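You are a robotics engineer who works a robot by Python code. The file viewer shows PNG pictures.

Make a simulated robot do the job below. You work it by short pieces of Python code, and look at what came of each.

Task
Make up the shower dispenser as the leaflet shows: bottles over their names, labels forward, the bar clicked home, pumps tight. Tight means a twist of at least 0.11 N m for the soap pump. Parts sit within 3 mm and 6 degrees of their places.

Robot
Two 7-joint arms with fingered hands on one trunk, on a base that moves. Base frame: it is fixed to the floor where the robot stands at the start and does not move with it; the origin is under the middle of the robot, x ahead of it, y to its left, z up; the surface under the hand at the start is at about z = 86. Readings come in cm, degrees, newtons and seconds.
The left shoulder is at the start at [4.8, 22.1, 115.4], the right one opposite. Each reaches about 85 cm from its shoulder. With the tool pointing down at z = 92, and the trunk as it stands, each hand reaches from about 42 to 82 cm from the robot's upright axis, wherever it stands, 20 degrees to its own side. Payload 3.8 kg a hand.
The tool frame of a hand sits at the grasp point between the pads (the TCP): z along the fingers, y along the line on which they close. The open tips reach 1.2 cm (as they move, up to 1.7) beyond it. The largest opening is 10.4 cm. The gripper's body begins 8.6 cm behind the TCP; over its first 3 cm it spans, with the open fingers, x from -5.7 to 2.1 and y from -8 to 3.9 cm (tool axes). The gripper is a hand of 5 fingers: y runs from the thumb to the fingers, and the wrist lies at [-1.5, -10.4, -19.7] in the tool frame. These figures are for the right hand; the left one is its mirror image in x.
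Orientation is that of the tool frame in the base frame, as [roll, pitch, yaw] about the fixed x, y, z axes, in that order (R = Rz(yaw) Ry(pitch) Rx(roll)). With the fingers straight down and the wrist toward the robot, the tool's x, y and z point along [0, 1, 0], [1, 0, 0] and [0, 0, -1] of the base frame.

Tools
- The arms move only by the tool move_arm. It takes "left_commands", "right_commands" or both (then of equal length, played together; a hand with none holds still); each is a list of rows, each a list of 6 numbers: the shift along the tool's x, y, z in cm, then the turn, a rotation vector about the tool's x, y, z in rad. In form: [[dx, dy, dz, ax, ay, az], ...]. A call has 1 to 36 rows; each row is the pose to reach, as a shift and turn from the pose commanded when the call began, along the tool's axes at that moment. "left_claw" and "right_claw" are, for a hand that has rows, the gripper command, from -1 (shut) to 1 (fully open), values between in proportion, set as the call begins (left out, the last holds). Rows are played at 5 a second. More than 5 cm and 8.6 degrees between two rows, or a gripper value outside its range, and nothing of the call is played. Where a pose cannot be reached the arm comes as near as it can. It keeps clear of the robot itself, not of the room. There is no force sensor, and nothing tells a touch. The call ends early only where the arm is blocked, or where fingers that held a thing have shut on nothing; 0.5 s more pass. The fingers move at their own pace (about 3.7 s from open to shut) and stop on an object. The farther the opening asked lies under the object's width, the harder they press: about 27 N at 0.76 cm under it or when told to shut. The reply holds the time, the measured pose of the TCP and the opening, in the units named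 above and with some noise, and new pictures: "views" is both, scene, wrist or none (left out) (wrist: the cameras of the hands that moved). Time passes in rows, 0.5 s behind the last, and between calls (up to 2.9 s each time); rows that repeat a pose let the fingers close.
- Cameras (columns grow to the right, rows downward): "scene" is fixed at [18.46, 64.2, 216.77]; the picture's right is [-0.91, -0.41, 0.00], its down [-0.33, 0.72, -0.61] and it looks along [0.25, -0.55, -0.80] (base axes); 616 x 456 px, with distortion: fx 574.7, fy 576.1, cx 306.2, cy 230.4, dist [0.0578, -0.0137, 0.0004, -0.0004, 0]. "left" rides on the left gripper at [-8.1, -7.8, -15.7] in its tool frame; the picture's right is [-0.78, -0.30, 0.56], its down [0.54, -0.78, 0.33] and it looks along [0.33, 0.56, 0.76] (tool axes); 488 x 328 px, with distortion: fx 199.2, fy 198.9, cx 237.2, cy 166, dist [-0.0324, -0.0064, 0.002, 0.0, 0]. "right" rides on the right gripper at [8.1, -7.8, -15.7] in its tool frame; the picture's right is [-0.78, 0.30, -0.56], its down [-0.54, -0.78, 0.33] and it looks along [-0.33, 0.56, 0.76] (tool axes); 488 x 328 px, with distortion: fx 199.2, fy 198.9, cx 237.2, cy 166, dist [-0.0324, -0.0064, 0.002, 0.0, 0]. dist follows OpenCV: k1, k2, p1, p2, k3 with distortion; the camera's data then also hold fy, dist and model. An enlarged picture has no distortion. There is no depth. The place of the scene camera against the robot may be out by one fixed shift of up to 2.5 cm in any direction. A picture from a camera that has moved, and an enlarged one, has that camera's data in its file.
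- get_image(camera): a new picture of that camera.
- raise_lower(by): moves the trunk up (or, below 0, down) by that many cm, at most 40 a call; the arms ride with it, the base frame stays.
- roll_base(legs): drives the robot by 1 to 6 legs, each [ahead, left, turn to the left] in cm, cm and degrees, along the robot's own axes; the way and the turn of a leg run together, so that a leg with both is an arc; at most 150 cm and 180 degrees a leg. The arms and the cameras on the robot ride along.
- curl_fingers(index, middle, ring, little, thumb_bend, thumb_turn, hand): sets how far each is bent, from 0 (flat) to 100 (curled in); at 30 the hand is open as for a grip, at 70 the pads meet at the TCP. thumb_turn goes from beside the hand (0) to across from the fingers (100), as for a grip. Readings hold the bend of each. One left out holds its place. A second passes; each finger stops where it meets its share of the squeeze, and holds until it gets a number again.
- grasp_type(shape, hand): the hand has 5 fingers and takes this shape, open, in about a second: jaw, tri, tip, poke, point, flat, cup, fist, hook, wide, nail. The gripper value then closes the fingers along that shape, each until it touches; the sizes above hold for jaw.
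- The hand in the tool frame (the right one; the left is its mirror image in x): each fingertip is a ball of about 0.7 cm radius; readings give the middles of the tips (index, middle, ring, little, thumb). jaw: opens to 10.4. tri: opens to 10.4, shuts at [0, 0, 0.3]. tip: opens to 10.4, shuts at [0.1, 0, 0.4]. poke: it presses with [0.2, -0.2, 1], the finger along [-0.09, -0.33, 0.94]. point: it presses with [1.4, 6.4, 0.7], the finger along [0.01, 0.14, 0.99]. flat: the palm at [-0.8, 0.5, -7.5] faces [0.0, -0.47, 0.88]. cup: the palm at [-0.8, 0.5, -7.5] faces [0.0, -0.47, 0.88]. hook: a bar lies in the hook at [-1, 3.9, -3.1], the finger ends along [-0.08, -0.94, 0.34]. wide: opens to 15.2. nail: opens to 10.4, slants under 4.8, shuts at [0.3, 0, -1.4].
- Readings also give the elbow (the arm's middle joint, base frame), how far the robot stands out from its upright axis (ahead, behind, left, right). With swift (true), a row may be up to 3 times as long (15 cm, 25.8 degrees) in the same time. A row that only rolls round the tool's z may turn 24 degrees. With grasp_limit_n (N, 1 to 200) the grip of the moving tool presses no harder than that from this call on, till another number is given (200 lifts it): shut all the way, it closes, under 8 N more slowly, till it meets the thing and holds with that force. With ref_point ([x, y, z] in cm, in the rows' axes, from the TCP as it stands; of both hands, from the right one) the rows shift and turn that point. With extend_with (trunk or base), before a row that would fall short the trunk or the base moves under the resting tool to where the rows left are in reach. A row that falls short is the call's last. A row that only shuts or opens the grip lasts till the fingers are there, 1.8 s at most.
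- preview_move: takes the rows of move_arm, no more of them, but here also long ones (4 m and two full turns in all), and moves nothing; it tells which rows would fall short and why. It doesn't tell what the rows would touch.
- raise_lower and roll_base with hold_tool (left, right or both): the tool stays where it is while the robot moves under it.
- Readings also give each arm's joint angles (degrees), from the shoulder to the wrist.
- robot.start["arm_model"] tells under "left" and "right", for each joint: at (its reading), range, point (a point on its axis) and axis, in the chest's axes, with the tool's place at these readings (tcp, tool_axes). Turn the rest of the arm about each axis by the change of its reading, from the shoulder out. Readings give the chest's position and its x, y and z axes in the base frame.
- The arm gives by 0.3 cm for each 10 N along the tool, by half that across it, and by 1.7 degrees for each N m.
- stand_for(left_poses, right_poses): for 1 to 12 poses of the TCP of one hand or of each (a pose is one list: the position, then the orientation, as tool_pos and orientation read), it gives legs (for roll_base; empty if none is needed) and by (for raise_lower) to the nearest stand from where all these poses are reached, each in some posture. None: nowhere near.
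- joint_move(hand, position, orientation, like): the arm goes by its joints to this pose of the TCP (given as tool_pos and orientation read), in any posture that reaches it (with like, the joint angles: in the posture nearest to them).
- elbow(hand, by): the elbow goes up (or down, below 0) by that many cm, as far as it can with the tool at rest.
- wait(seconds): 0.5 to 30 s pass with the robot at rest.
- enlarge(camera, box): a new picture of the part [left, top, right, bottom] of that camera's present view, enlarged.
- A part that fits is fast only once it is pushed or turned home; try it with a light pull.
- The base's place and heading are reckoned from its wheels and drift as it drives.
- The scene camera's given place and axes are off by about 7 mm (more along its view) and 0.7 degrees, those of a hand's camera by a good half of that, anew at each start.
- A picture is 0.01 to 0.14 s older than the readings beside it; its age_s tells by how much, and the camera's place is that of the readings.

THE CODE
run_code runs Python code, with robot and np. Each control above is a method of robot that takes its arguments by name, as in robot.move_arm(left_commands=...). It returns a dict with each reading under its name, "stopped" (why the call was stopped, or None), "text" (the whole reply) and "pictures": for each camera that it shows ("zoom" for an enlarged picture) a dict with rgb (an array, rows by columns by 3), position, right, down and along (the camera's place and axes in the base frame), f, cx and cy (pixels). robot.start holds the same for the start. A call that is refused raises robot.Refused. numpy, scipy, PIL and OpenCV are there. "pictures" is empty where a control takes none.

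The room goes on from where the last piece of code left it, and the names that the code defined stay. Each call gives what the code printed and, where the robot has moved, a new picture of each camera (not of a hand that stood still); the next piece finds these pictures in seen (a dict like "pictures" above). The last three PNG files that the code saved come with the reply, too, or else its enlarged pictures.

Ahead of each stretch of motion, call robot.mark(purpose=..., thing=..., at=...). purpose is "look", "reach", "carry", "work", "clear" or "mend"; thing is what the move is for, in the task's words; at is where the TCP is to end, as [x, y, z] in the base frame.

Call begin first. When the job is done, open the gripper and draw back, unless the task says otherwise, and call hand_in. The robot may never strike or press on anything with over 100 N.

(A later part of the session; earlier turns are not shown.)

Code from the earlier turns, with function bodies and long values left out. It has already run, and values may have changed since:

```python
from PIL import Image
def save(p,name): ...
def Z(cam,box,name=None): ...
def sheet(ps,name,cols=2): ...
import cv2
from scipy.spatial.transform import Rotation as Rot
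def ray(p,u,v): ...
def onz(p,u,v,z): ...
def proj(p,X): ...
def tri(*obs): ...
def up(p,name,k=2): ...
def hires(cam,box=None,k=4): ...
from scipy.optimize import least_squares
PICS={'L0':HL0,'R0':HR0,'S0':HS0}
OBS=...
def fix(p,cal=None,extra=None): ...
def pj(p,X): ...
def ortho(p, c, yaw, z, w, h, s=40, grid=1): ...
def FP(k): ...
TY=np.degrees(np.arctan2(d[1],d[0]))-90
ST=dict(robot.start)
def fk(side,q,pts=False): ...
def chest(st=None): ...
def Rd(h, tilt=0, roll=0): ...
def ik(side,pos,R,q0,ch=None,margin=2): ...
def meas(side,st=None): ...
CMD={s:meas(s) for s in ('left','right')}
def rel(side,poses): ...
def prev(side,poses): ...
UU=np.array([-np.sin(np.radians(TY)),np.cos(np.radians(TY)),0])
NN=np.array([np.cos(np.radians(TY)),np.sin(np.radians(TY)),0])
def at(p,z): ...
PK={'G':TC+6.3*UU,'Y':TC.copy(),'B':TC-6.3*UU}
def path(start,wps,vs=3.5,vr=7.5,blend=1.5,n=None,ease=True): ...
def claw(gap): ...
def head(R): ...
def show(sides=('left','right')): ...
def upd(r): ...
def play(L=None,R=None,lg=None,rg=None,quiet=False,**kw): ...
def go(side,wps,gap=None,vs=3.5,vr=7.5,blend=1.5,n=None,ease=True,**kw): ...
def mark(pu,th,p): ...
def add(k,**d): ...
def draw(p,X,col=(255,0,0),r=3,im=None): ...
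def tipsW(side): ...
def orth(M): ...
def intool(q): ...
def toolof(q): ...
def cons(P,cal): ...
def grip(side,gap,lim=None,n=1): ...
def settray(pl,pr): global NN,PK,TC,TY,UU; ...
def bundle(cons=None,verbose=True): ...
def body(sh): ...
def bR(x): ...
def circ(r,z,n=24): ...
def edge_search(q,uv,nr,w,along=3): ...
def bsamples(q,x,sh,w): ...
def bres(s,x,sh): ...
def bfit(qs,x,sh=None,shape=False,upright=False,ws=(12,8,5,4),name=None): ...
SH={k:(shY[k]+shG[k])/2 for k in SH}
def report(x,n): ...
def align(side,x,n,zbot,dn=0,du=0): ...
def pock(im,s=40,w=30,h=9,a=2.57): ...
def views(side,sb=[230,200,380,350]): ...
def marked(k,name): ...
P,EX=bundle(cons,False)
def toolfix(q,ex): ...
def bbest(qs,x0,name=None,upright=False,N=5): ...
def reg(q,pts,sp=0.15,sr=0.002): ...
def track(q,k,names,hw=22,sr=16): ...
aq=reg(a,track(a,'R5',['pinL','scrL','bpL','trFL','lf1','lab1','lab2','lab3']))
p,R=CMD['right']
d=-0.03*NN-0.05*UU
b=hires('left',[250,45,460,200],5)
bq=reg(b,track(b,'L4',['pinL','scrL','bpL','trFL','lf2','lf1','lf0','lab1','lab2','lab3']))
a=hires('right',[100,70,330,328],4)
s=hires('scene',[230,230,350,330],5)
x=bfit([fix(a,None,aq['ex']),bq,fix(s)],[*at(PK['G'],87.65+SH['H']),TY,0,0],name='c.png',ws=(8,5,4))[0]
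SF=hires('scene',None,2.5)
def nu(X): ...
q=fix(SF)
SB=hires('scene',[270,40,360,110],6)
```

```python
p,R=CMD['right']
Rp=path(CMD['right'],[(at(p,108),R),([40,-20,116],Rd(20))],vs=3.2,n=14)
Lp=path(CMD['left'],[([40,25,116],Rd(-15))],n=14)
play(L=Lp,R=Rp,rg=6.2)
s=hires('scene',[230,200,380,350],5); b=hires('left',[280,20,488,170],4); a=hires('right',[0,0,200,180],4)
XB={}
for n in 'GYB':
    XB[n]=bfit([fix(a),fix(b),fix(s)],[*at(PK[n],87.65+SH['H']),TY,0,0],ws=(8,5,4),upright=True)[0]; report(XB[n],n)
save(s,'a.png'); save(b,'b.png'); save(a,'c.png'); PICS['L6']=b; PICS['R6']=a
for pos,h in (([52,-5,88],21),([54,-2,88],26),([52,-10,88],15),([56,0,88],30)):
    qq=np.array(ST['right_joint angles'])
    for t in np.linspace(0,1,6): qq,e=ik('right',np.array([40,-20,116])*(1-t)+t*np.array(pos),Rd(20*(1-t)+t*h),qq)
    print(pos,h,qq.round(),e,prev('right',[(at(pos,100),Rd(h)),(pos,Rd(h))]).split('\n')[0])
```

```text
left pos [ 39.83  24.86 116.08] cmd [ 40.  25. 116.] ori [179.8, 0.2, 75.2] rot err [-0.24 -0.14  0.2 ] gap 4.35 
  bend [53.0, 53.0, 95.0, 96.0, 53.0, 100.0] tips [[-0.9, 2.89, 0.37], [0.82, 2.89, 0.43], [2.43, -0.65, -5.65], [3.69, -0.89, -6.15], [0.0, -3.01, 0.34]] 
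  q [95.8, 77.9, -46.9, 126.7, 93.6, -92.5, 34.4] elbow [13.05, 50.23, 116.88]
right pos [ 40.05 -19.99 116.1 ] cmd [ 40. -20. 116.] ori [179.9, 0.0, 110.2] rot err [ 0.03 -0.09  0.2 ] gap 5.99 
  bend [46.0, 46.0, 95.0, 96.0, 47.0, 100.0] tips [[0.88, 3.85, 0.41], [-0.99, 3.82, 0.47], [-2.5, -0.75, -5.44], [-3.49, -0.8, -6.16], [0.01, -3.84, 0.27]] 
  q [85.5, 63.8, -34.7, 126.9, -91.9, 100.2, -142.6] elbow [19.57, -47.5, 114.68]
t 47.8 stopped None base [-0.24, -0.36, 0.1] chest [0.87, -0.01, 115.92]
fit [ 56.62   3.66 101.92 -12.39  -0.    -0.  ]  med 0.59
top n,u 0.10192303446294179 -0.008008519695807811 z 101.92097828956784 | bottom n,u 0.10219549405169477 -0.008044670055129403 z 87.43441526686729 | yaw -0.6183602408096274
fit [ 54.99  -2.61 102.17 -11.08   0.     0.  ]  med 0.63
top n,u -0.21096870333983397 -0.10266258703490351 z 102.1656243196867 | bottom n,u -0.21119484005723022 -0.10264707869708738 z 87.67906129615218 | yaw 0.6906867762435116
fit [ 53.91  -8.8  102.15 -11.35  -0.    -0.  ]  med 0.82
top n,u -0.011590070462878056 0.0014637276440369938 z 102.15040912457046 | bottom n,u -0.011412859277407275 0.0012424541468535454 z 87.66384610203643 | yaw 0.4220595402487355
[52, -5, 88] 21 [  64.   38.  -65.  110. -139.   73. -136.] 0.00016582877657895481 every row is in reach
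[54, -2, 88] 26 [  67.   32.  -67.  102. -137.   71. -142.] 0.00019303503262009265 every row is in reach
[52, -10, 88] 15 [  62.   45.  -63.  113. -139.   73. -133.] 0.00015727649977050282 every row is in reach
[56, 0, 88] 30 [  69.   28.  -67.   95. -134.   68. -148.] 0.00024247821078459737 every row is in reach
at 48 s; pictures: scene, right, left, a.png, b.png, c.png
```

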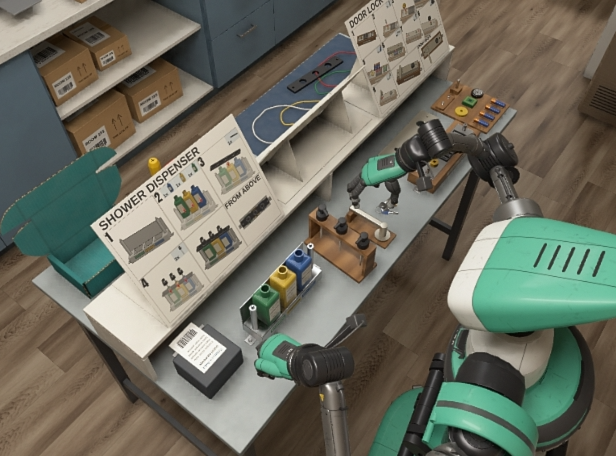

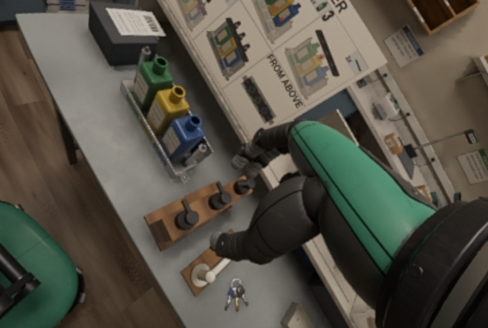

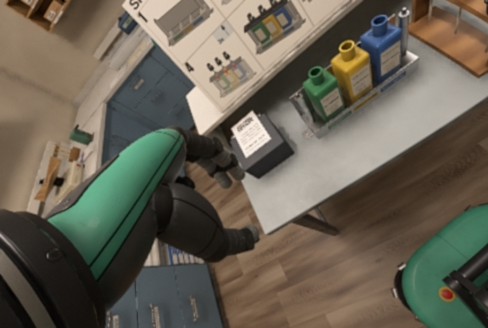

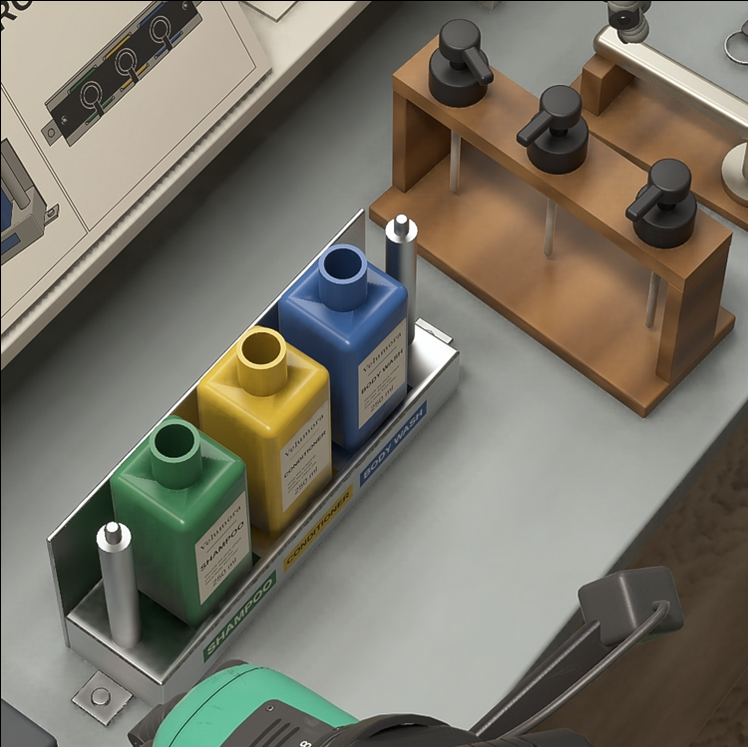

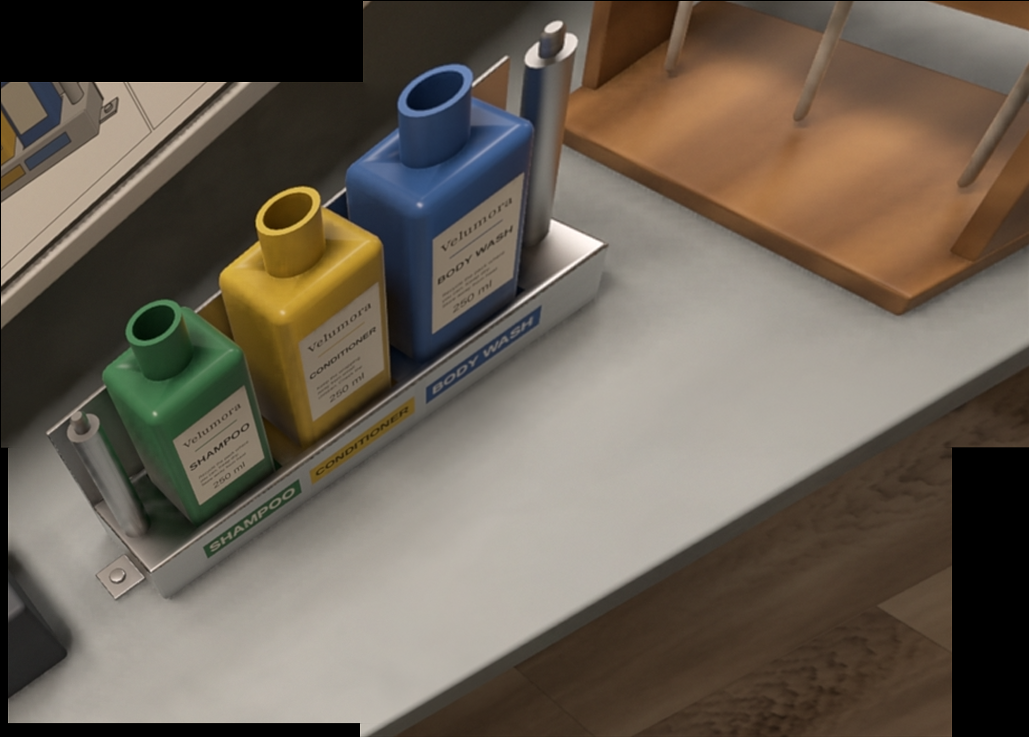

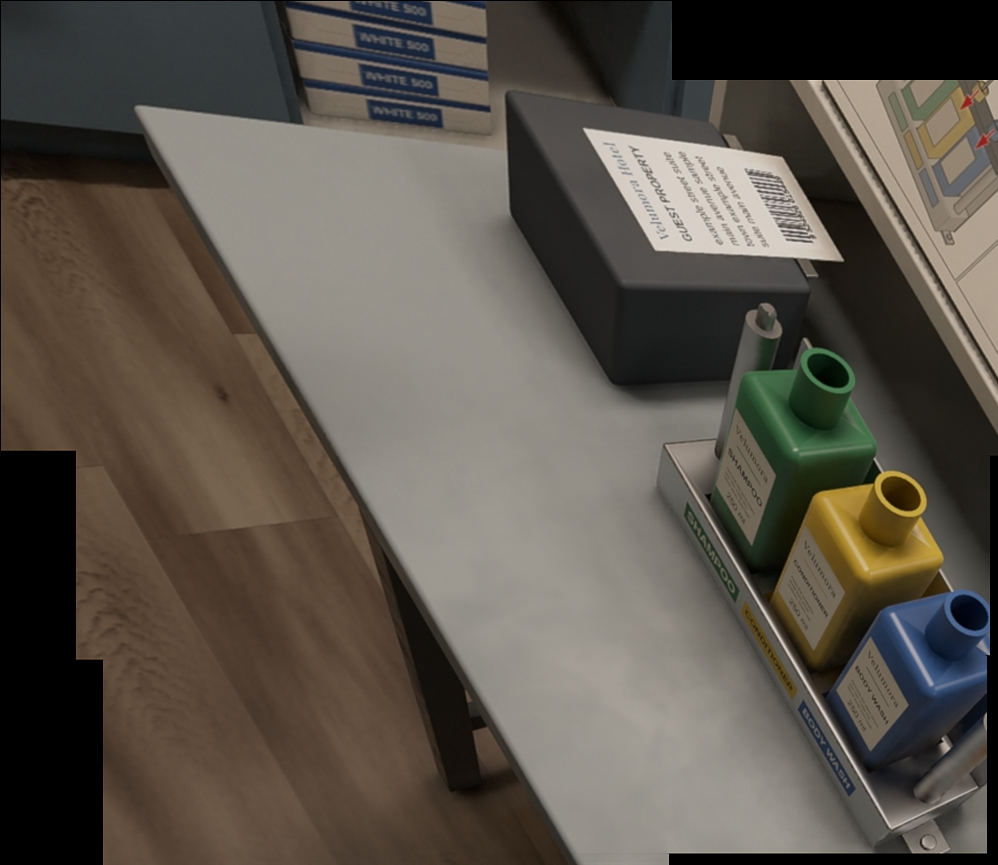

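```python
def bpose(n,u,tb): X=n*NN+u*UU; return np.array([X[0],X[1],tb+TY])
def leg(a,b):
    th=np.radians(a[2]); d=np.array([[np.cos(th),np.sin(th)],[-np.sin(th),np.cos(th)]])@(np.array(b[:2])-np.array(a[:2])); w=np.radians((b[2]-a[2]+180)%360-180)
    if abs(w)>1e-4: d=np.linalg.solve(np.array([[np.sin(w),np.cos(w)-1],[1-np.cos(w),np.sin(w)]])/w,d)
    return [float(d[0]),float(d[1]),float(np.degrees(w))]
def drive(ps):
    b0=np.array(ST['robot x, y, heading']); al=[b0]+list(ps); legs=[leg(a,b) for a,b in zip(al,al[1:])]; print(np.array(legs),'goal',ps[-1])
    r=upd(robot.roll_base(legs=legs)); b1=np.array(ST['robot x, y, heading'])
    D=Rot.from_euler('z',b1[2]-b0[2],degrees=True).as_matrix()
    for s in CMD: CMD[s]=(D@(CMD[s][0]-at(b0,0))+at(b1,0),D@CMD[s][1])
    show(); print('bench',nu(at(b1,0)),b1[2]-TY,ST['stands out'])
    if r['stopped']: print(r['text'])
    return r
BAR0=(onz(fix(SF),727,214,87.5)+onz(fix(SF),836,146,87.5))/2
mark('reach','bar',at(BAR0,87.7))
r=drive([bpose(-3,-95,11.9),bpose(32,-151,90)])
```

```text
[[-22.26 -91.99   0.03]
 [-23.19 -67.57  78.1 ]] goal [   0.52 -154.35   78.23]
left pos [ -14.91 -111.52  116.15] cmd [ -15.01 -110.73  116.  ] ori [179.8, 0.0, 153.4] rot err [ 0.18 -0.09  0.3 ] gap 4.35 
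  bend [53.0, 53.0, 95.0, 96.0, 53.0, 100.0] tips [[-0.9, 2.89, 0.37], [0.82, 2.89, 0.43], [2.43, -0.65, -5.65], [3.69, -0.89, -6.15], [0.0, -3.01, 0.34]] 
  q [95.8, 78.0, -46.8, 126.7, 93.7, -92.5, 34.4] elbow [-44.96, -132.69, 117.1]
right pos [  29.05 -120.47  116.04] cmd [  29.03 -120.    116.  ] ori [179.8, -0.1, -171.6] rot err [0.18 0.13 0.3 ] gap 5.99 
  bend [46.0, 46.0, 95.0, 96.0, 47.0, 100.0] tips [[0.88, 3.85, 0.41], [-0.99, 3.82, 0.47], [-2.5, -0.75, -5.44], [-3.49, -0.8, -6.16], [0.01, -3.84, 0.27]] 
  q [85.5, 63.8, -34.7, 126.9, -91.9, 100.1, -142.5] elbow [52.03, -146.08, 114.69]
t 58.4 stopped None base [1.51, -155.33, 78.2] chest [1.52, -154.71, 115.76]
bench [  33.17 -151.75    0.  ] 89.97186624669898 [47.2, 37.1, 57.5, 55.3]
at 58 s; pictures: scene, right, left
```

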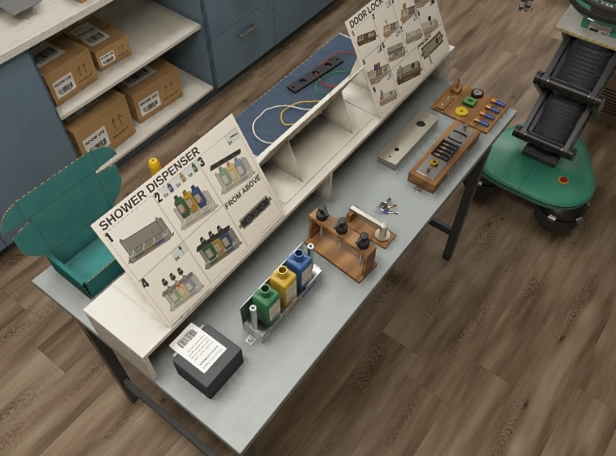

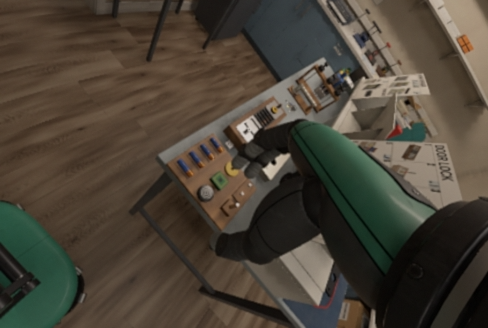

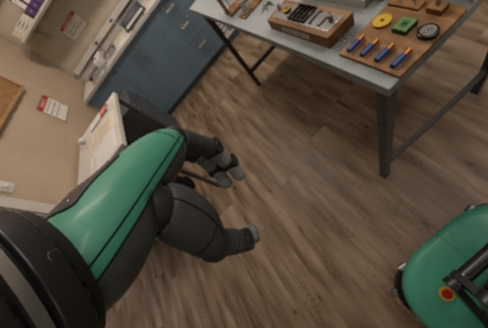

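```python
print(nu(onz(seen['right'],158,155,86.5)),nu(onz(seen['left'],388,92,86.5)),nu(onz(seen['right'],324,57,86.5)),'true 39,-97.3 ; 38.5,44')
print(nu(onz(seen['right'],318,305,100)))
```

```text
[  39.65 -100.92   86.5 ] [  40.45 -101.02   86.5 ] [43.28 42.51 86.5 ] true 39,-97.3 ; 38.5,44
[  86.28 -102.35  100.  ]
at 58 s; pictures: none, as the robot has not moved
```

```python
r=drive([bpose(107.4,-158.6,88.4),bpose(150,-112.5,143.2)])
a=hires('right',[0,20,300,290],3); b=hires('left',[200,20,488,260],3); save(a,'a.png'); save(b,'b.png')
```

```text
[[ -5.79 -74.32  -1.57]
 [ 23.86 -60.71  54.8 ]] goal [ 123.89 -140.74  131.43]
left pos [  81.83 -127.3   116.12] cmd [  81.67 -127.19  116.  ] ori [179.7, 0.1, -154.5] rot err [0.31 0.04 0.1 ] gap 4.35 
  bend [53.0, 53.0, 95.0, 96.0, 53.0, 100.0] tips [[-0.9, 2.89, 0.37], [0.82, 2.89, 0.43], [2.43, -0.65, -5.65], [3.69, -0.89, -6.15], [0.0, -3.01, 0.34]] 
  q [95.8, 78.0, -46.8, 126.7, 93.7, -92.5, 34.4] elbow [80.17, -164.15, 117.09]
right pos [115.7  -98.02 116.16] cmd [115.94 -98.03 116.  ] ori [179.9, 0.1, -119.4] rot err [0.14 0.04 0.2 ] gap 5.99 
  bend [46.0, 46.0, 95.0, 96.0, 47.0, 100.0] tips [[0.88, 3.85, 0.41], [-0.99, 3.82, 0.47], [-2.5, -0.75, -5.44], [-3.49, -0.8, -6.16], [0.01, -3.84, 0.27]] 
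  q [85.5, 63.7, -34.7, 126.9, -91.9, 100.1, -142.5] elbow [150.14, -95.84, 115.02]
t 66.5 stopped None base [127.06, -141.4, 130.5] chest [126.08, -140.83, 115.85]
bench [ 153.24 -112.5     0.  ] 142.27186624669898 [47.2, 36.9, 57.6, 55.2]
at 66 s; pictures: scene, right, left, a.png, b.png
```

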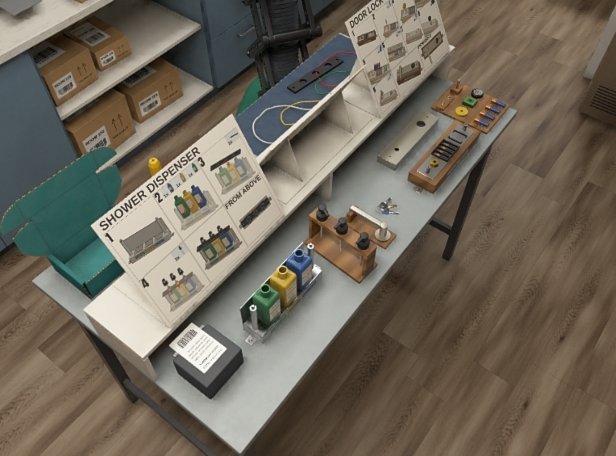

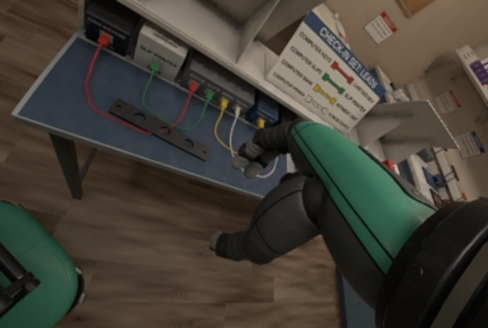

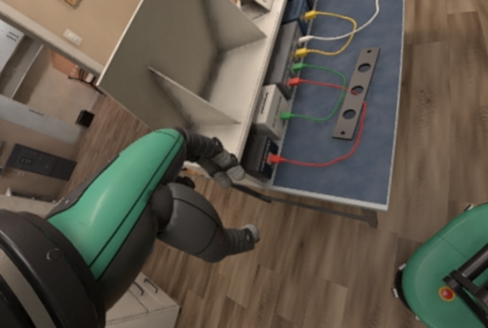

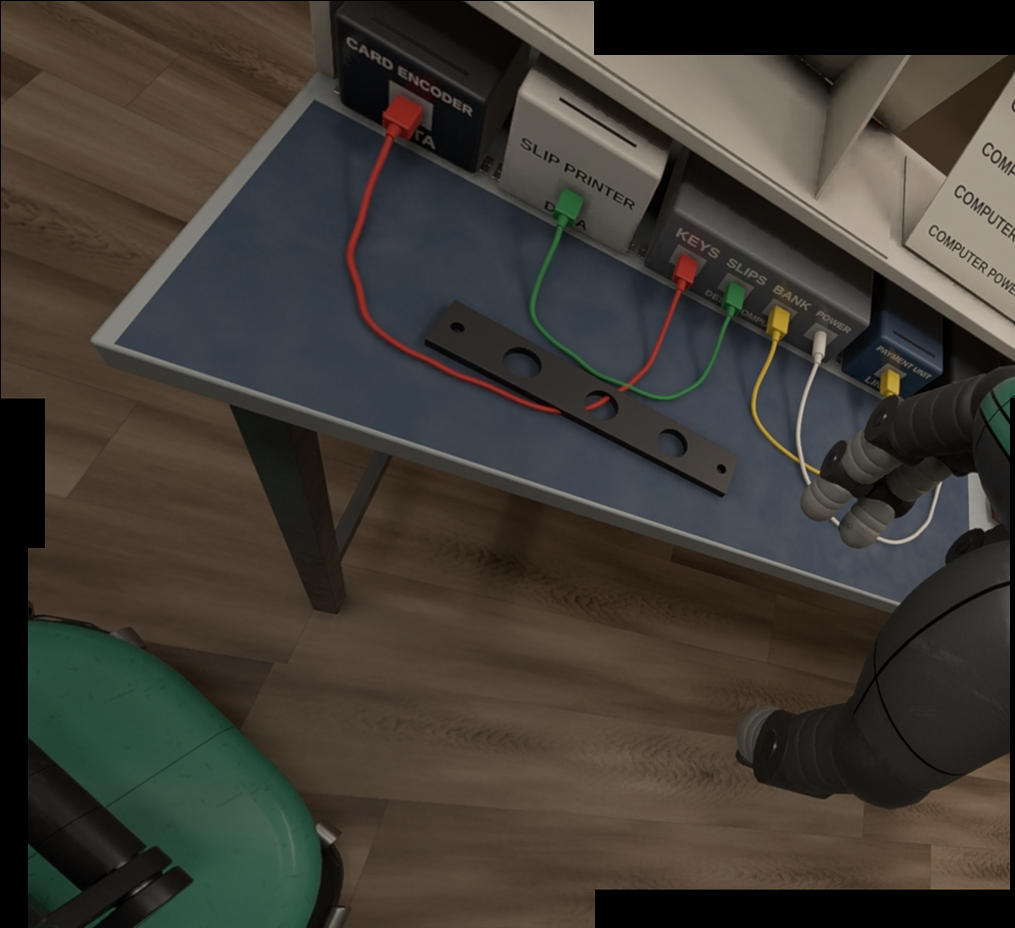

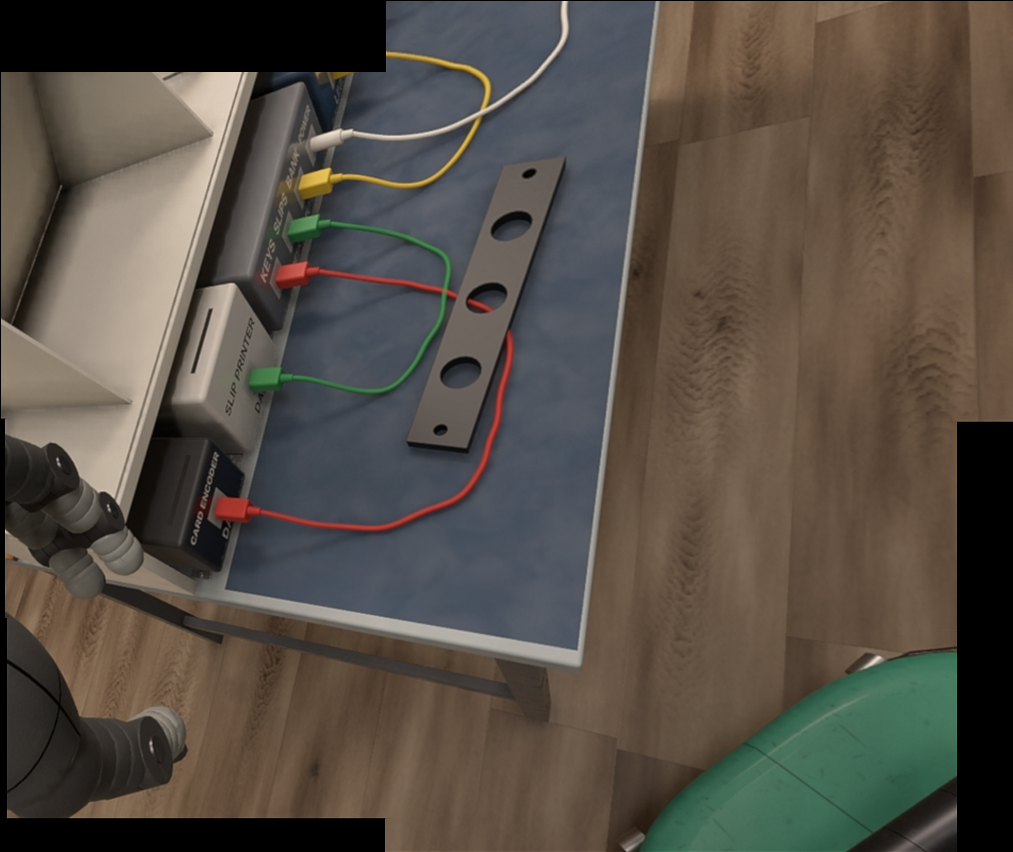

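```python
aq,bq=fix(a),fix(b)
h1,e1=tri((aq,457,327),(bq,440,430)); h2,e2=tri((aq,721.5,468.5),(bq,529,173.5)); h3,e3=tri((aq,601,405),(bq,486,298)); print(h1,e1,h2,e2,h3,e3,np.linalg.norm(h1-h2))
print('mat',tri((aq,115,344),(bq,578,650)),tri((aq,316,100),(bq,226,589)))
BS=dict(L=12.4,W=2.1,T=0.9,rh=1.35,rp=0.47)
def barmodel(sh,cam):
    # points and tangents in the bar frame; cam = camera place in the bar frame
    X=[];Tn=[]
    for sx in(-1,1):
        for y in np.linspace(-.96,.96,36):
            X.append([sx*sh['W'],y*sh['L'],0]);Tn.append([0,1,0])
            if cam[0]*sx>8: X.append([sx*sh['W'],y*sh['L'],-sh['T']]);Tn.append([0,1,0])
        for x in np.linspace(-.8,.8,8):
            X.append([x*sh['W'],sx*sh['L'],0]);Tn.append([1,0,0])
            if cam[1]*sx>20: X.append([x*sh['W'],sx*sh['L'],-sh['T']]);Tn.append([1,0,0])
    for y,r,n in((0,sh['rh'],24),(6.38,sh['rh'],24),(-6.38,sh['rh'],24),(11.15,sh['rp'],16),(-11.15,sh['rp'],16)):
        c=circ(1,0,n); X+=list(c*r+[0,y,0]); Tn+=list(np.stack([-c[:,1],c[:,0],c[:,2]],1))
    return np.array(X),np.array(Tn,float)
def mfit(model,qs,x,sh,keys=(),ws=(8,5,4,3),flat=False,name=None,size=700,prior=None):
    sh=dict(sh); x=np.array(x,float); keys=list(keys); xi=x.copy()
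    for w in ws:
        S=[]
        for q in qs:
            R=bR(x); cam=R.T@(q['position']-x[:3]); X,Tn=model(sh,cam); uv=pj(q,X@R.T+x[:3]); t=pj(q,(X+0.01*Tn)@R.T+x[:3])-uv; t/=np.linalg.norm(t,axis=1)[:,None]; nr=np.stack([t[:,1],-t[:,0]],1)
            e,ok=edge_search(q,uv,nr,w,2); S.append((q,cam,e[ok],nr[ok],ok))
        def f(v):
            s2=dict(sh,**dict(zip(keys,v[6:]))); R=bR(v)
            return np.concatenate([((pj(q,model(s2,cam)[0][ok]@R.T+v[:3])-e)*nr).sum(1) for q,cam,e,nr,ok in S]+[v[4:6]*(10 if flat else 0.01)]*(10 if flat else 1)+([(v[:6]-xi)/prior] if prior is not None else []))
        o=least_squares(f,np.concatenate([x,[sh[k] for k in keys]]),loss='cauchy',f_scale=max(0.8,w/4),max_nfev=25); x=o.x[:6]; sh.update(zip(keys,o.x[6:]))
    med=np.median(np.abs(o.fun)); print('fit',x,{k:round(float(sh[k]),2) for k in keys},'med',med.round(2))
    if name: overlay(model,qs,x,sh,name,size)
    return x,sh
def overlay(model,qs,x,sh,name,size=700):
    ims=[]
    for q in qs:
        R=bR(x); uv=pj(q,model(sh,R.T@(q['position']-x[:3]))[0]@R.T+x[:3]); c=(uv.min(0)+uv.max(0))/2; k=size*0.9/(uv.max(0)-uv.min(0)).max()
        M=np.array([[k,0,size/2-k*c[0]],[0,k,size/2-k*c[1]]]); im=cv2.warpAffine(q['rgb'],M,(size,size),flags=cv2.INTER_CUBIC); im=(255*(im/255.)**0.75).astype(np.uint8)
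        for u in uv*k+M[:,2]: cv2.circle(im,(int(u[0]*16),int(u[1]*16)),12,(255,0,0),-1,cv2.LINE_AA,4)
        ims.append(im)
    sheet(ims,name,min(len(ims),3 if size<600 else 2))
a=hires('right',[95,85,225,175],6); b=hires('left',[315,35,400,150],6)
d=h2-h1; xb=[*(h1+h2)/2,np.degrees(np.arctan2(d[1],d[0]))+90,0,0]; print(xb)
xa,sa=mfit(barmodel,[fix(a)],xb,BS,keys=BS.keys(),name='a.png',size=900,flat=True)
xl,sl=mfit(barmodel,[fix(b)],xb,BS,keys=BS.keys(),name='b.png',size=900,flat=True)
xs,ss=mfit(barmodel,[fix(SB)],[*BAR0,160.7,0,0],BS,keys=BS.keys(),flat=True)
```

```text
[  89.24 -106.62   87.79] [0.01, 0.01] [ 97.72 -86.21  87.95] [0.01, 0.01] [ 93.51 -96.41  87.83] [0.02, 0.02] 22.10695950236024
mat (array([  94.68, -122.7 ,   86.79]), [0.07, 0.07]) (array([  71.74, -116.62,   86.7 ]), [0.08, 0.08])
[np.float64(93.48285123811468), np.float64(-96.41458208183883), np.float64(87.87084485675881), np.float64(157.45193810733724), 0, 0]
fit [ 93.26 -96.27  87.42 157.66   0.    -0.  ] {'L': 12.34, 'W': 2.09, 'T': 0.92, 'rh': 1.34, 'rp': 0.45} med 0.01
fit [ 93.51 -96.26  87.7  157.64   0.    -0.  ] {'L': 12.32, 'W': 2.05, 'T': 0.01, 'rh': 1.35, 'rp': 0.46} med 0.01
fit [ 87.39 -90.4   88.06 160.73  -0.    -0.  ] {'L': 12.34, 'W': 2.1, 'T': 0.94, 'rh': 1.33, 'rp': 0.43} med 0.01
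at 66 s; pictures: a.png, b.png
```

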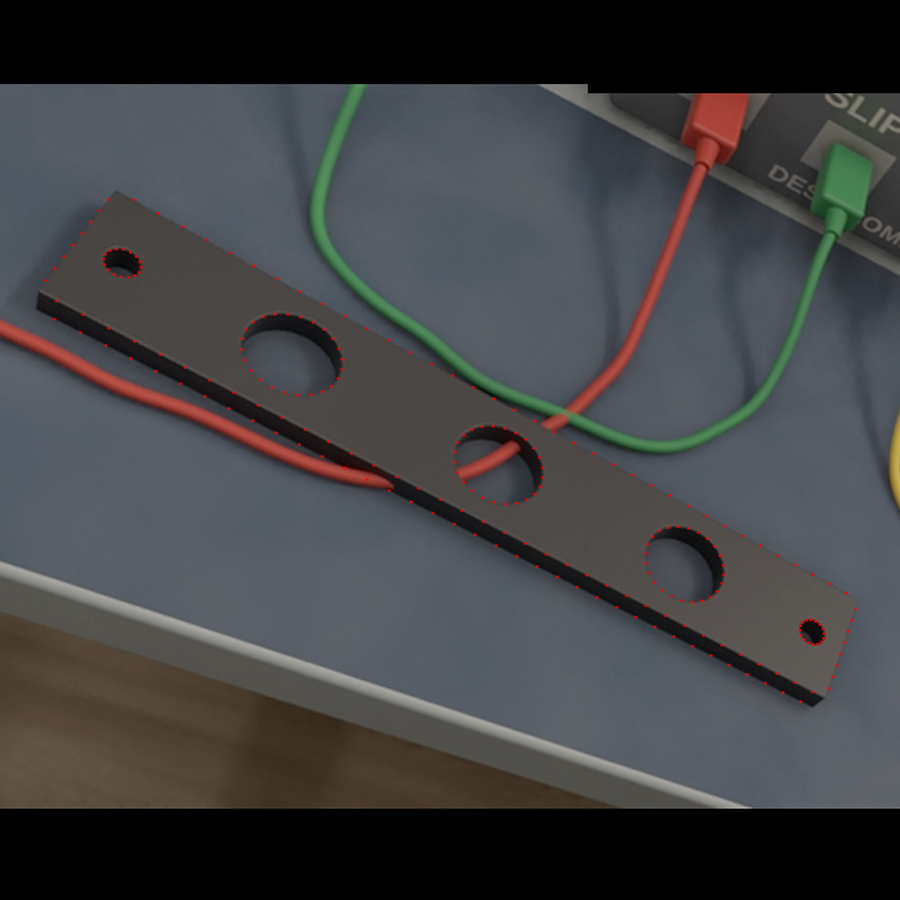

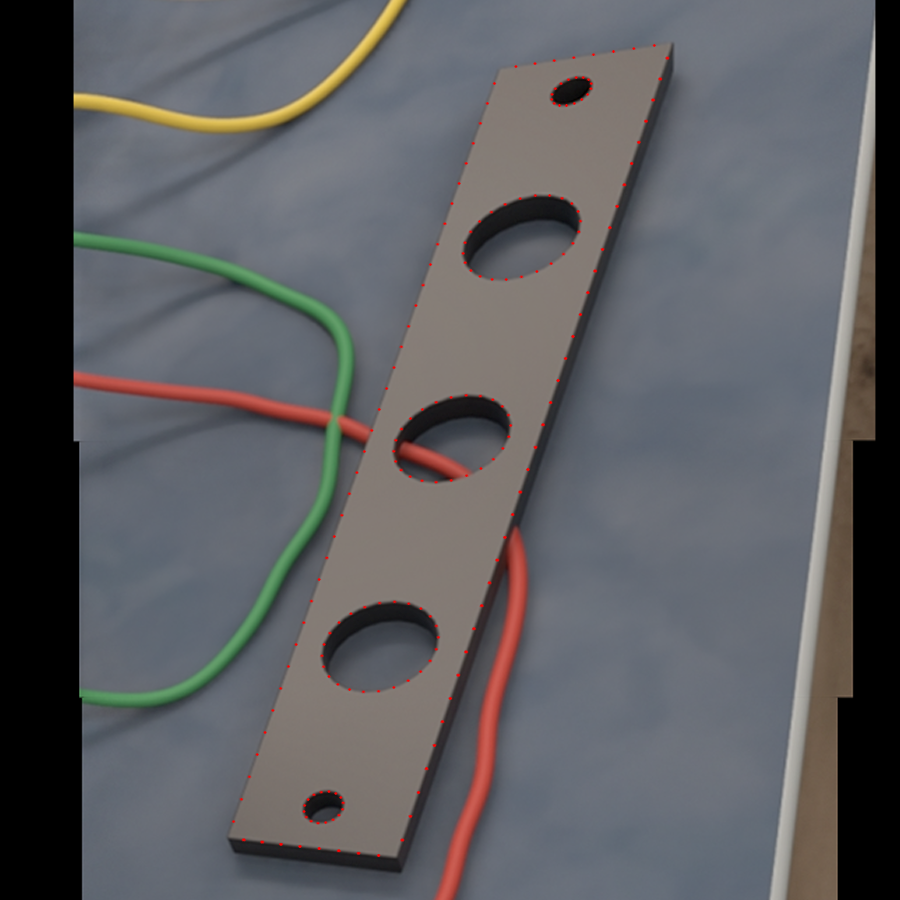

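```python
BS.update(L=12.34,W=2.09,T=0.92,rh=1.34,rp=0.45)
hb=157.65; Rb=Rd(hb,-1.3); pb=np.array([93.4,-96.3,87.7])-0.4*Rd(hb)[:,0]
print(prev('right',[(at(pb,97),Rb),(pb,Rb)]))
mark('reach','bar',pb)
go('right',[(at(pb,97),Rb),(at(pb,91),Rb)],vs=3.2)
a=hires('right',[100,100,300,328],4); b=hires('left',[315,35,400,150],6)
xa,_=mfit(barmodel,[fix(a)],[93.4,-96.3,87.6,hb,0,0],BS,name='a.png',size=900,flat=True,ws=(14,10,6,4,3))
xl,_=mfit(barmodel,[fix(b)],[93.5,-96.3,87.7,hb,0,0],BS,name='b.png',size=900,flat=True)
print(toolof(a)[0],xa[:3]-toolof(a)[0])
```

```text
every row is in reach
right fingertips at the last pose, as now bent (base frame): [[89.6, -95.4, 87.4], [90.3, -93.7, 87.4], [94.9, -93.9, 93.4], [95.4, -92.9, 94.1], [97.1, -97.5, 87.6]]
right pos [ 93.59 -95.95  90.94] cmd [ 93.55 -95.93  91.  ] ori [-178.8, -0.1, -112.4] rot err [-0.05  0.13 -0.05] gap 5.99 
  bend [46.0, 46.0, 95.0, 96.0, 47.0, 100.0] tips [[0.88, 3.85, 0.41], [-0.99, 3.82, 0.47], [-2.5, -0.75, -5.44], [-3.49, -0.8, -6.16], [0.01, -3.84, 0.27]] 
  q [71.3, 33.6, -64.9, 98.7, -128.9, 71.4, -148.1] elbow [135.66, -96.58, 104.75]
t 69.6 stopped None base [127.05, -141.42, 130.5] chest [126.17, -140.72, 115.84]
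fit [ 93.14 -96.25  87.32 157.51   0.     0.01] {} med 0.38
fit [ 93.45 -96.08  87.46 157.58   0.01  -0.01] {} med 0.48
[ 93.49 -95.97  91.05] [-0.34 -0.28 -3.73]
at 70 s; pictures: scene, right, a.png, b.png
```

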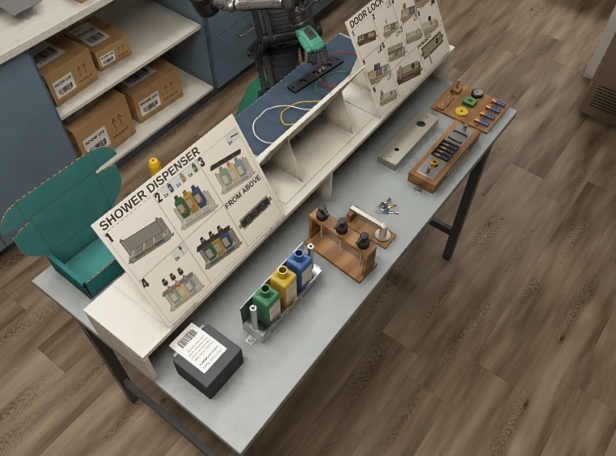

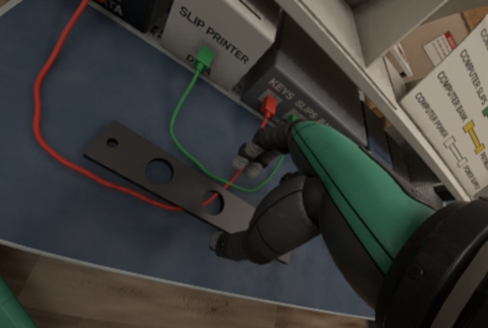

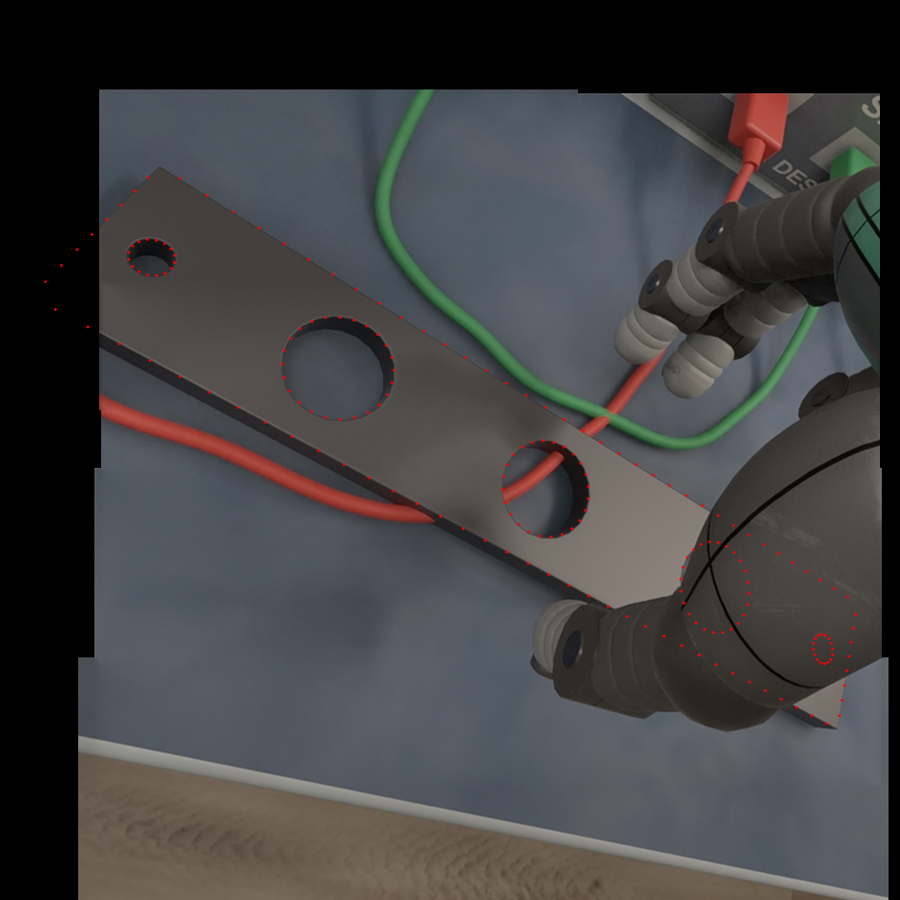

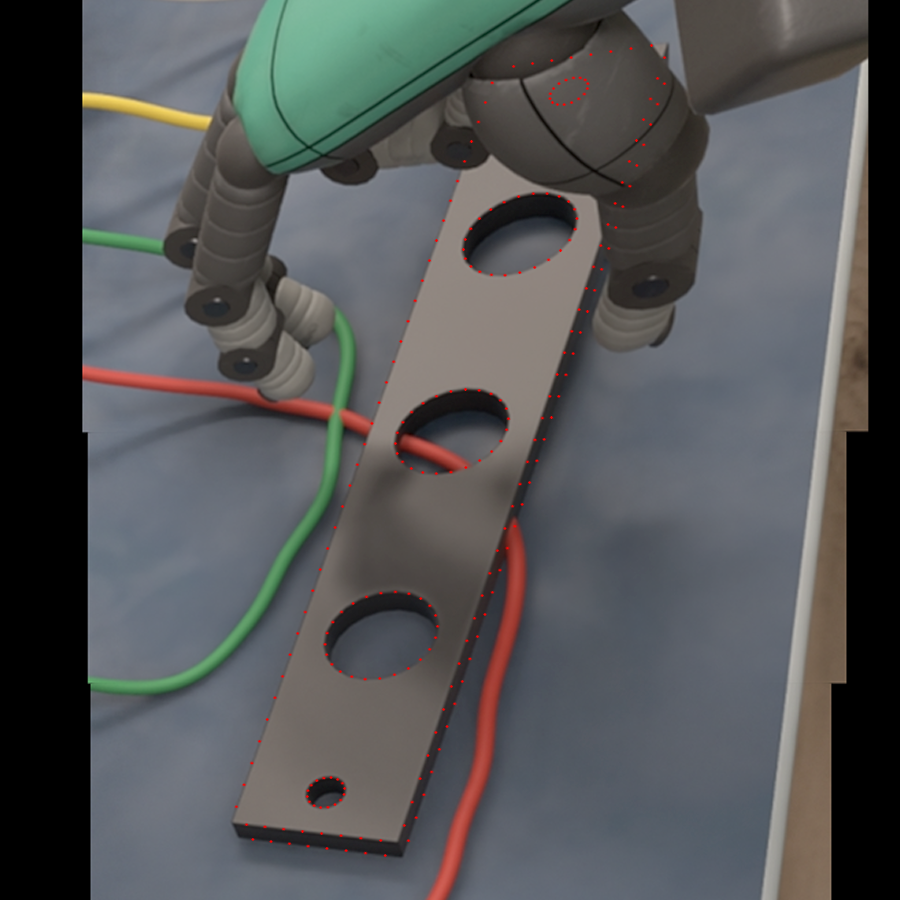

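```python
hb=xa[3]; Rb=Rd(hb,-1.3)
pb=at(CMD['right'][0]+xa[:3]-toolof(a)[0],87.42)-0.35*Rd(hb)[:,0]
go('right',[(pb,Rb)],gap=5.3,vs=1.3)
grip('right',0,18)
a=hires('right',[70,100,300,328],4); b=hires('left',[315,35,400,150],6)
xa2,_=mfit(barmodel,[fix(a)],xa,BS,name='a.png',size=900,ws=(14,10,6,4,3))
xl2,_=mfit(barmodel,[fix(b)],xl,BS,name='b.png',size=900)
def inhand(q,x):
    p,R=toolof(q); return R.T@(x[:3]-p),R.T@bR(x)
print(inhand(a,xa2))
```

```text
right pos [ 93.44 -95.83  87.47] cmd [ 93.34 -95.89  87.42] ori [-178.8, 0.0, -112.4] rot err [0.04 0.09 0.09] gap 5.28 
  bend [50.0, 50.0, 95.0, 96.0, 50.0, 100.0] tips [[0.88, 3.34, 0.41], [-0.91, 3.38, 0.4], [-2.5, -0.75, -5.44], [-3.59, -0.87, -6.21], [-0.03, -3.39, 0.34]] 
  q [68.7, 33.1, -66.9, 96.8, -131.6, 67.5, -147.8] elbow [135.66, -96.66, 103.7]
t 71.3 stopped None base [127.05, -141.42, 130.5] chest [126.17, -140.72, 115.84]
right pos [ 93.24 -95.94  87.73] cmd [ 93.34 -95.89  87.42] ori [-178.8, 0.0, -112.5] rot err [ 0.04  0.09 -0.01] gap 3.38 
  bend [58.0, 59.0, 98.0, 99.0, 57.0, 100.0] tips [[0.83, 2.31, 0.34], [-0.89, 2.29, 0.27], [-2.47, -0.85, -6.0], [-3.6, -0.82, -6.58], [-0.01, -2.13, 0.16]] 
  q [68.9, 33.0, -66.8, 96.7, -131.4, 67.7, -147.9] elbow [135.56, -97.02, 103.93]
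t 72.8 stopped None base [127.05, -141.42, 130.5] chest [126.18, -140.75, 115.84]
fit [ 93.33 -96.23  87.4  157.93  -1.37   0.23] {} med 0.48
fit [ 93.58 -96.12  87.49 157.87  -0.69   0.03] {} med 0.48
(array([ 0.27, -0.33,  0.4 ]), array([[ 0.01,  1.  , -0.  ],
       [ 1.  , -0.01, -0.04],
       [-0.04, -0.  , -1.  ]]))
at 73 s; pictures: scene, right, a.png, b.png
```

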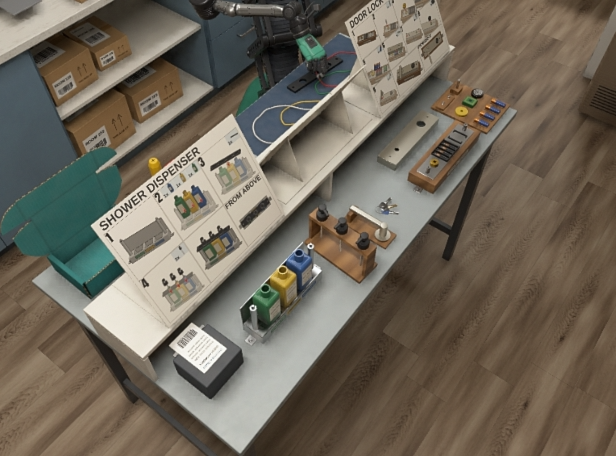

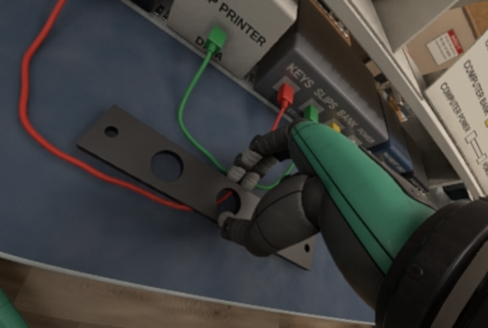

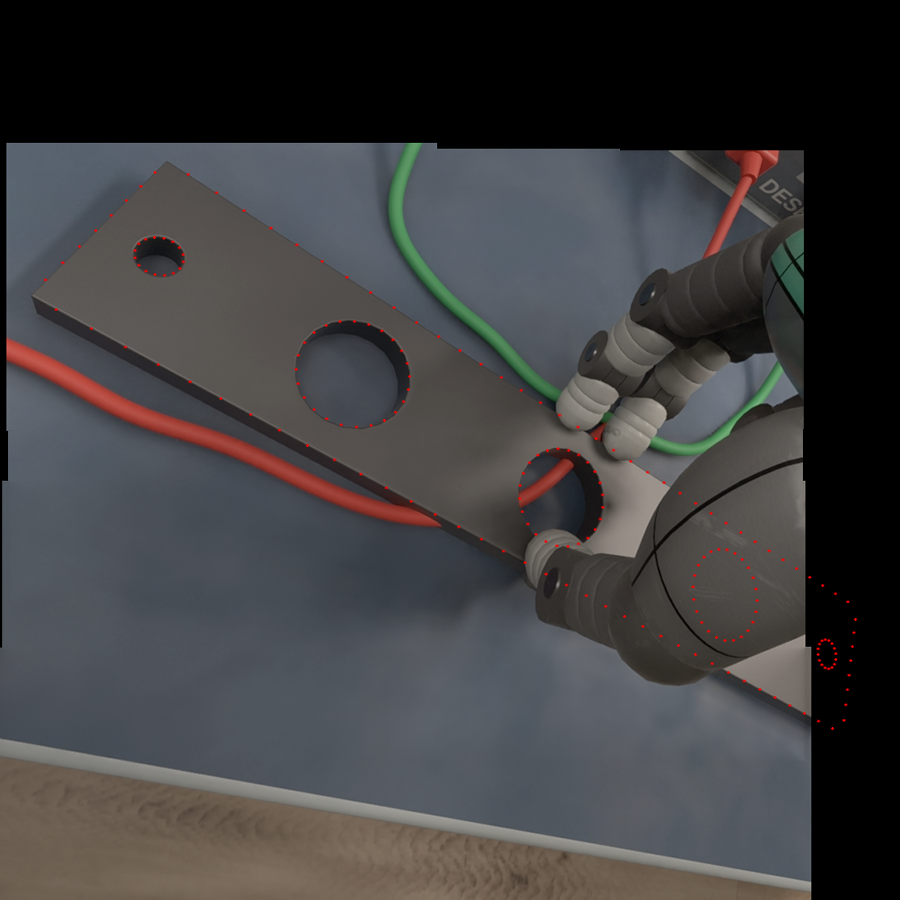

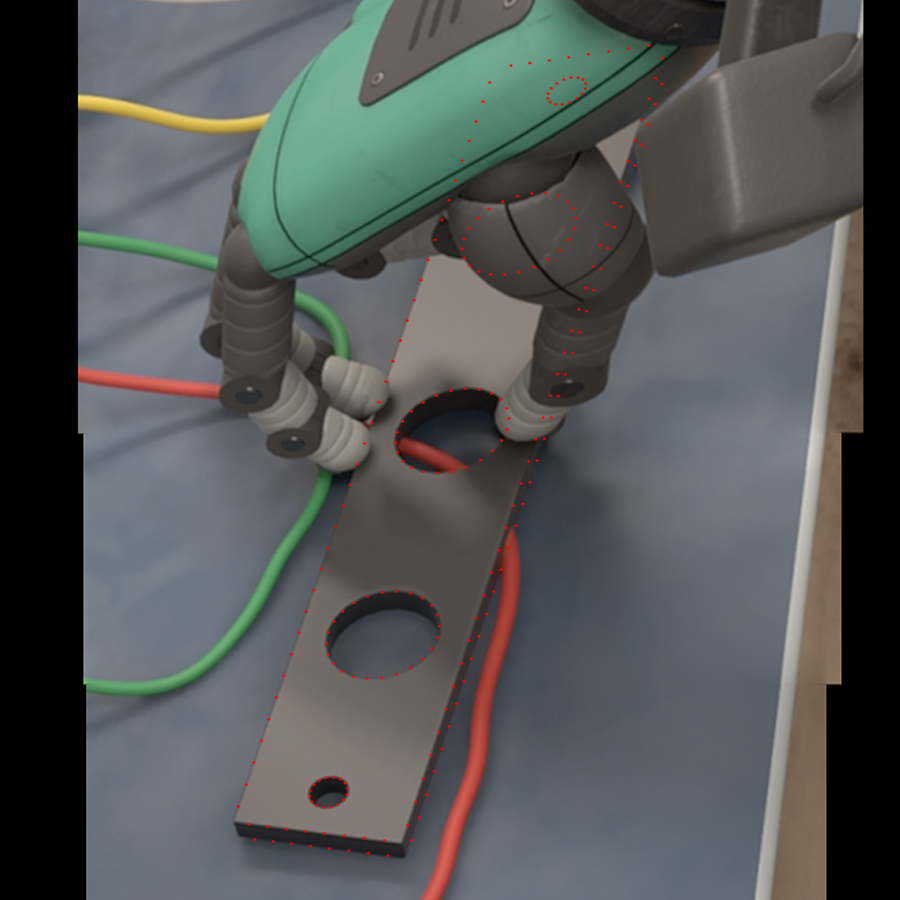

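```python
mark('mend','bar',at(pb,87.0))
grip('right',5.3)
go('right',[(at(pb,86.95),Rb)],n=2)
a=hires('right',[70,100,300,328],4); b=hires('left',[315,35,400,150],6)
xa2,_=mfit(barmodel,[fix(a)],xa,BS,name='a.png',size=900,ws=(14,10,6,4,3))
xl2,_=mfit(barmodel,[fix(b)],xl,BS,name='b.png',size=900)
print(inhand(a,xa2),toolof(a)[0])
Z('scene',[280,30,350,90],'c.png')
```

```text
right pos [ 93.27 -95.91  87.62] cmd [ 93.34 -95.89  87.42] ori [-178.7, 0.0, -112.3] rot err [-0.   -0.    0.19] gap 5.76 
  bend [49.0, 50.0, 95.0, 96.0, 47.0, 99.0] tips [[0.82, 3.27, 0.39], [-0.9, 3.42, 0.36], [-2.44, -0.64, -5.52], [-3.64, -0.81, -6.25], [0.07, -4.09, 0.28]] 
  q [68.8, 33.1, -66.9, 96.7, -131.4, 67.7, -147.9] elbow [135.86, -96.54, 103.98]
t 74.2 stopped None base [127.05, -141.42, 130.5] chest [126.18, -140.73, 115.83]
right pos [ 93.24 -95.92  87.26] cmd [ 93.34 -95.89  86.95] ori [-179.0, -0.1, -112.4] rot err [0.02 0.32 0.09] gap 5.17 
  bend [50.0, 50.0, 95.0, 96.0, 50.0, 100.0] tips [[0.82, 3.27, 0.39], [-0.9, 3.42, 0.36], [-2.44, -0.64, -5.52], [-3.64, -0.81, -6.25], [0.01, -3.28, 0.26]] 
  q [68.4, 33.2, -67.0, 96.8, -132.0, 66.9, -147.7] elbow [135.94, -96.83, 103.66]
t 75.1 stopped None base [127.05, -141.42, 130.5] chest [126.2, -140.75, 115.84]
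fit [ 93.21 -96.41  87.78 156.76 -11.46  -2.26] {} med 0.62
fit [ 93.48 -96.62  88.16 157.3    5.02   0.33] {} med 0.85
(array([ 0.42, -0.3 , -0.52]), array([[-0.01,  1.  ,  0.04],
       [ 0.98,  0.02, -0.21],
       [-0.21,  0.04, -0.98]])) [ 93.1  -95.9   87.25]
at 75 s; pictures: scene, right, a.png, b.png, c.png
```

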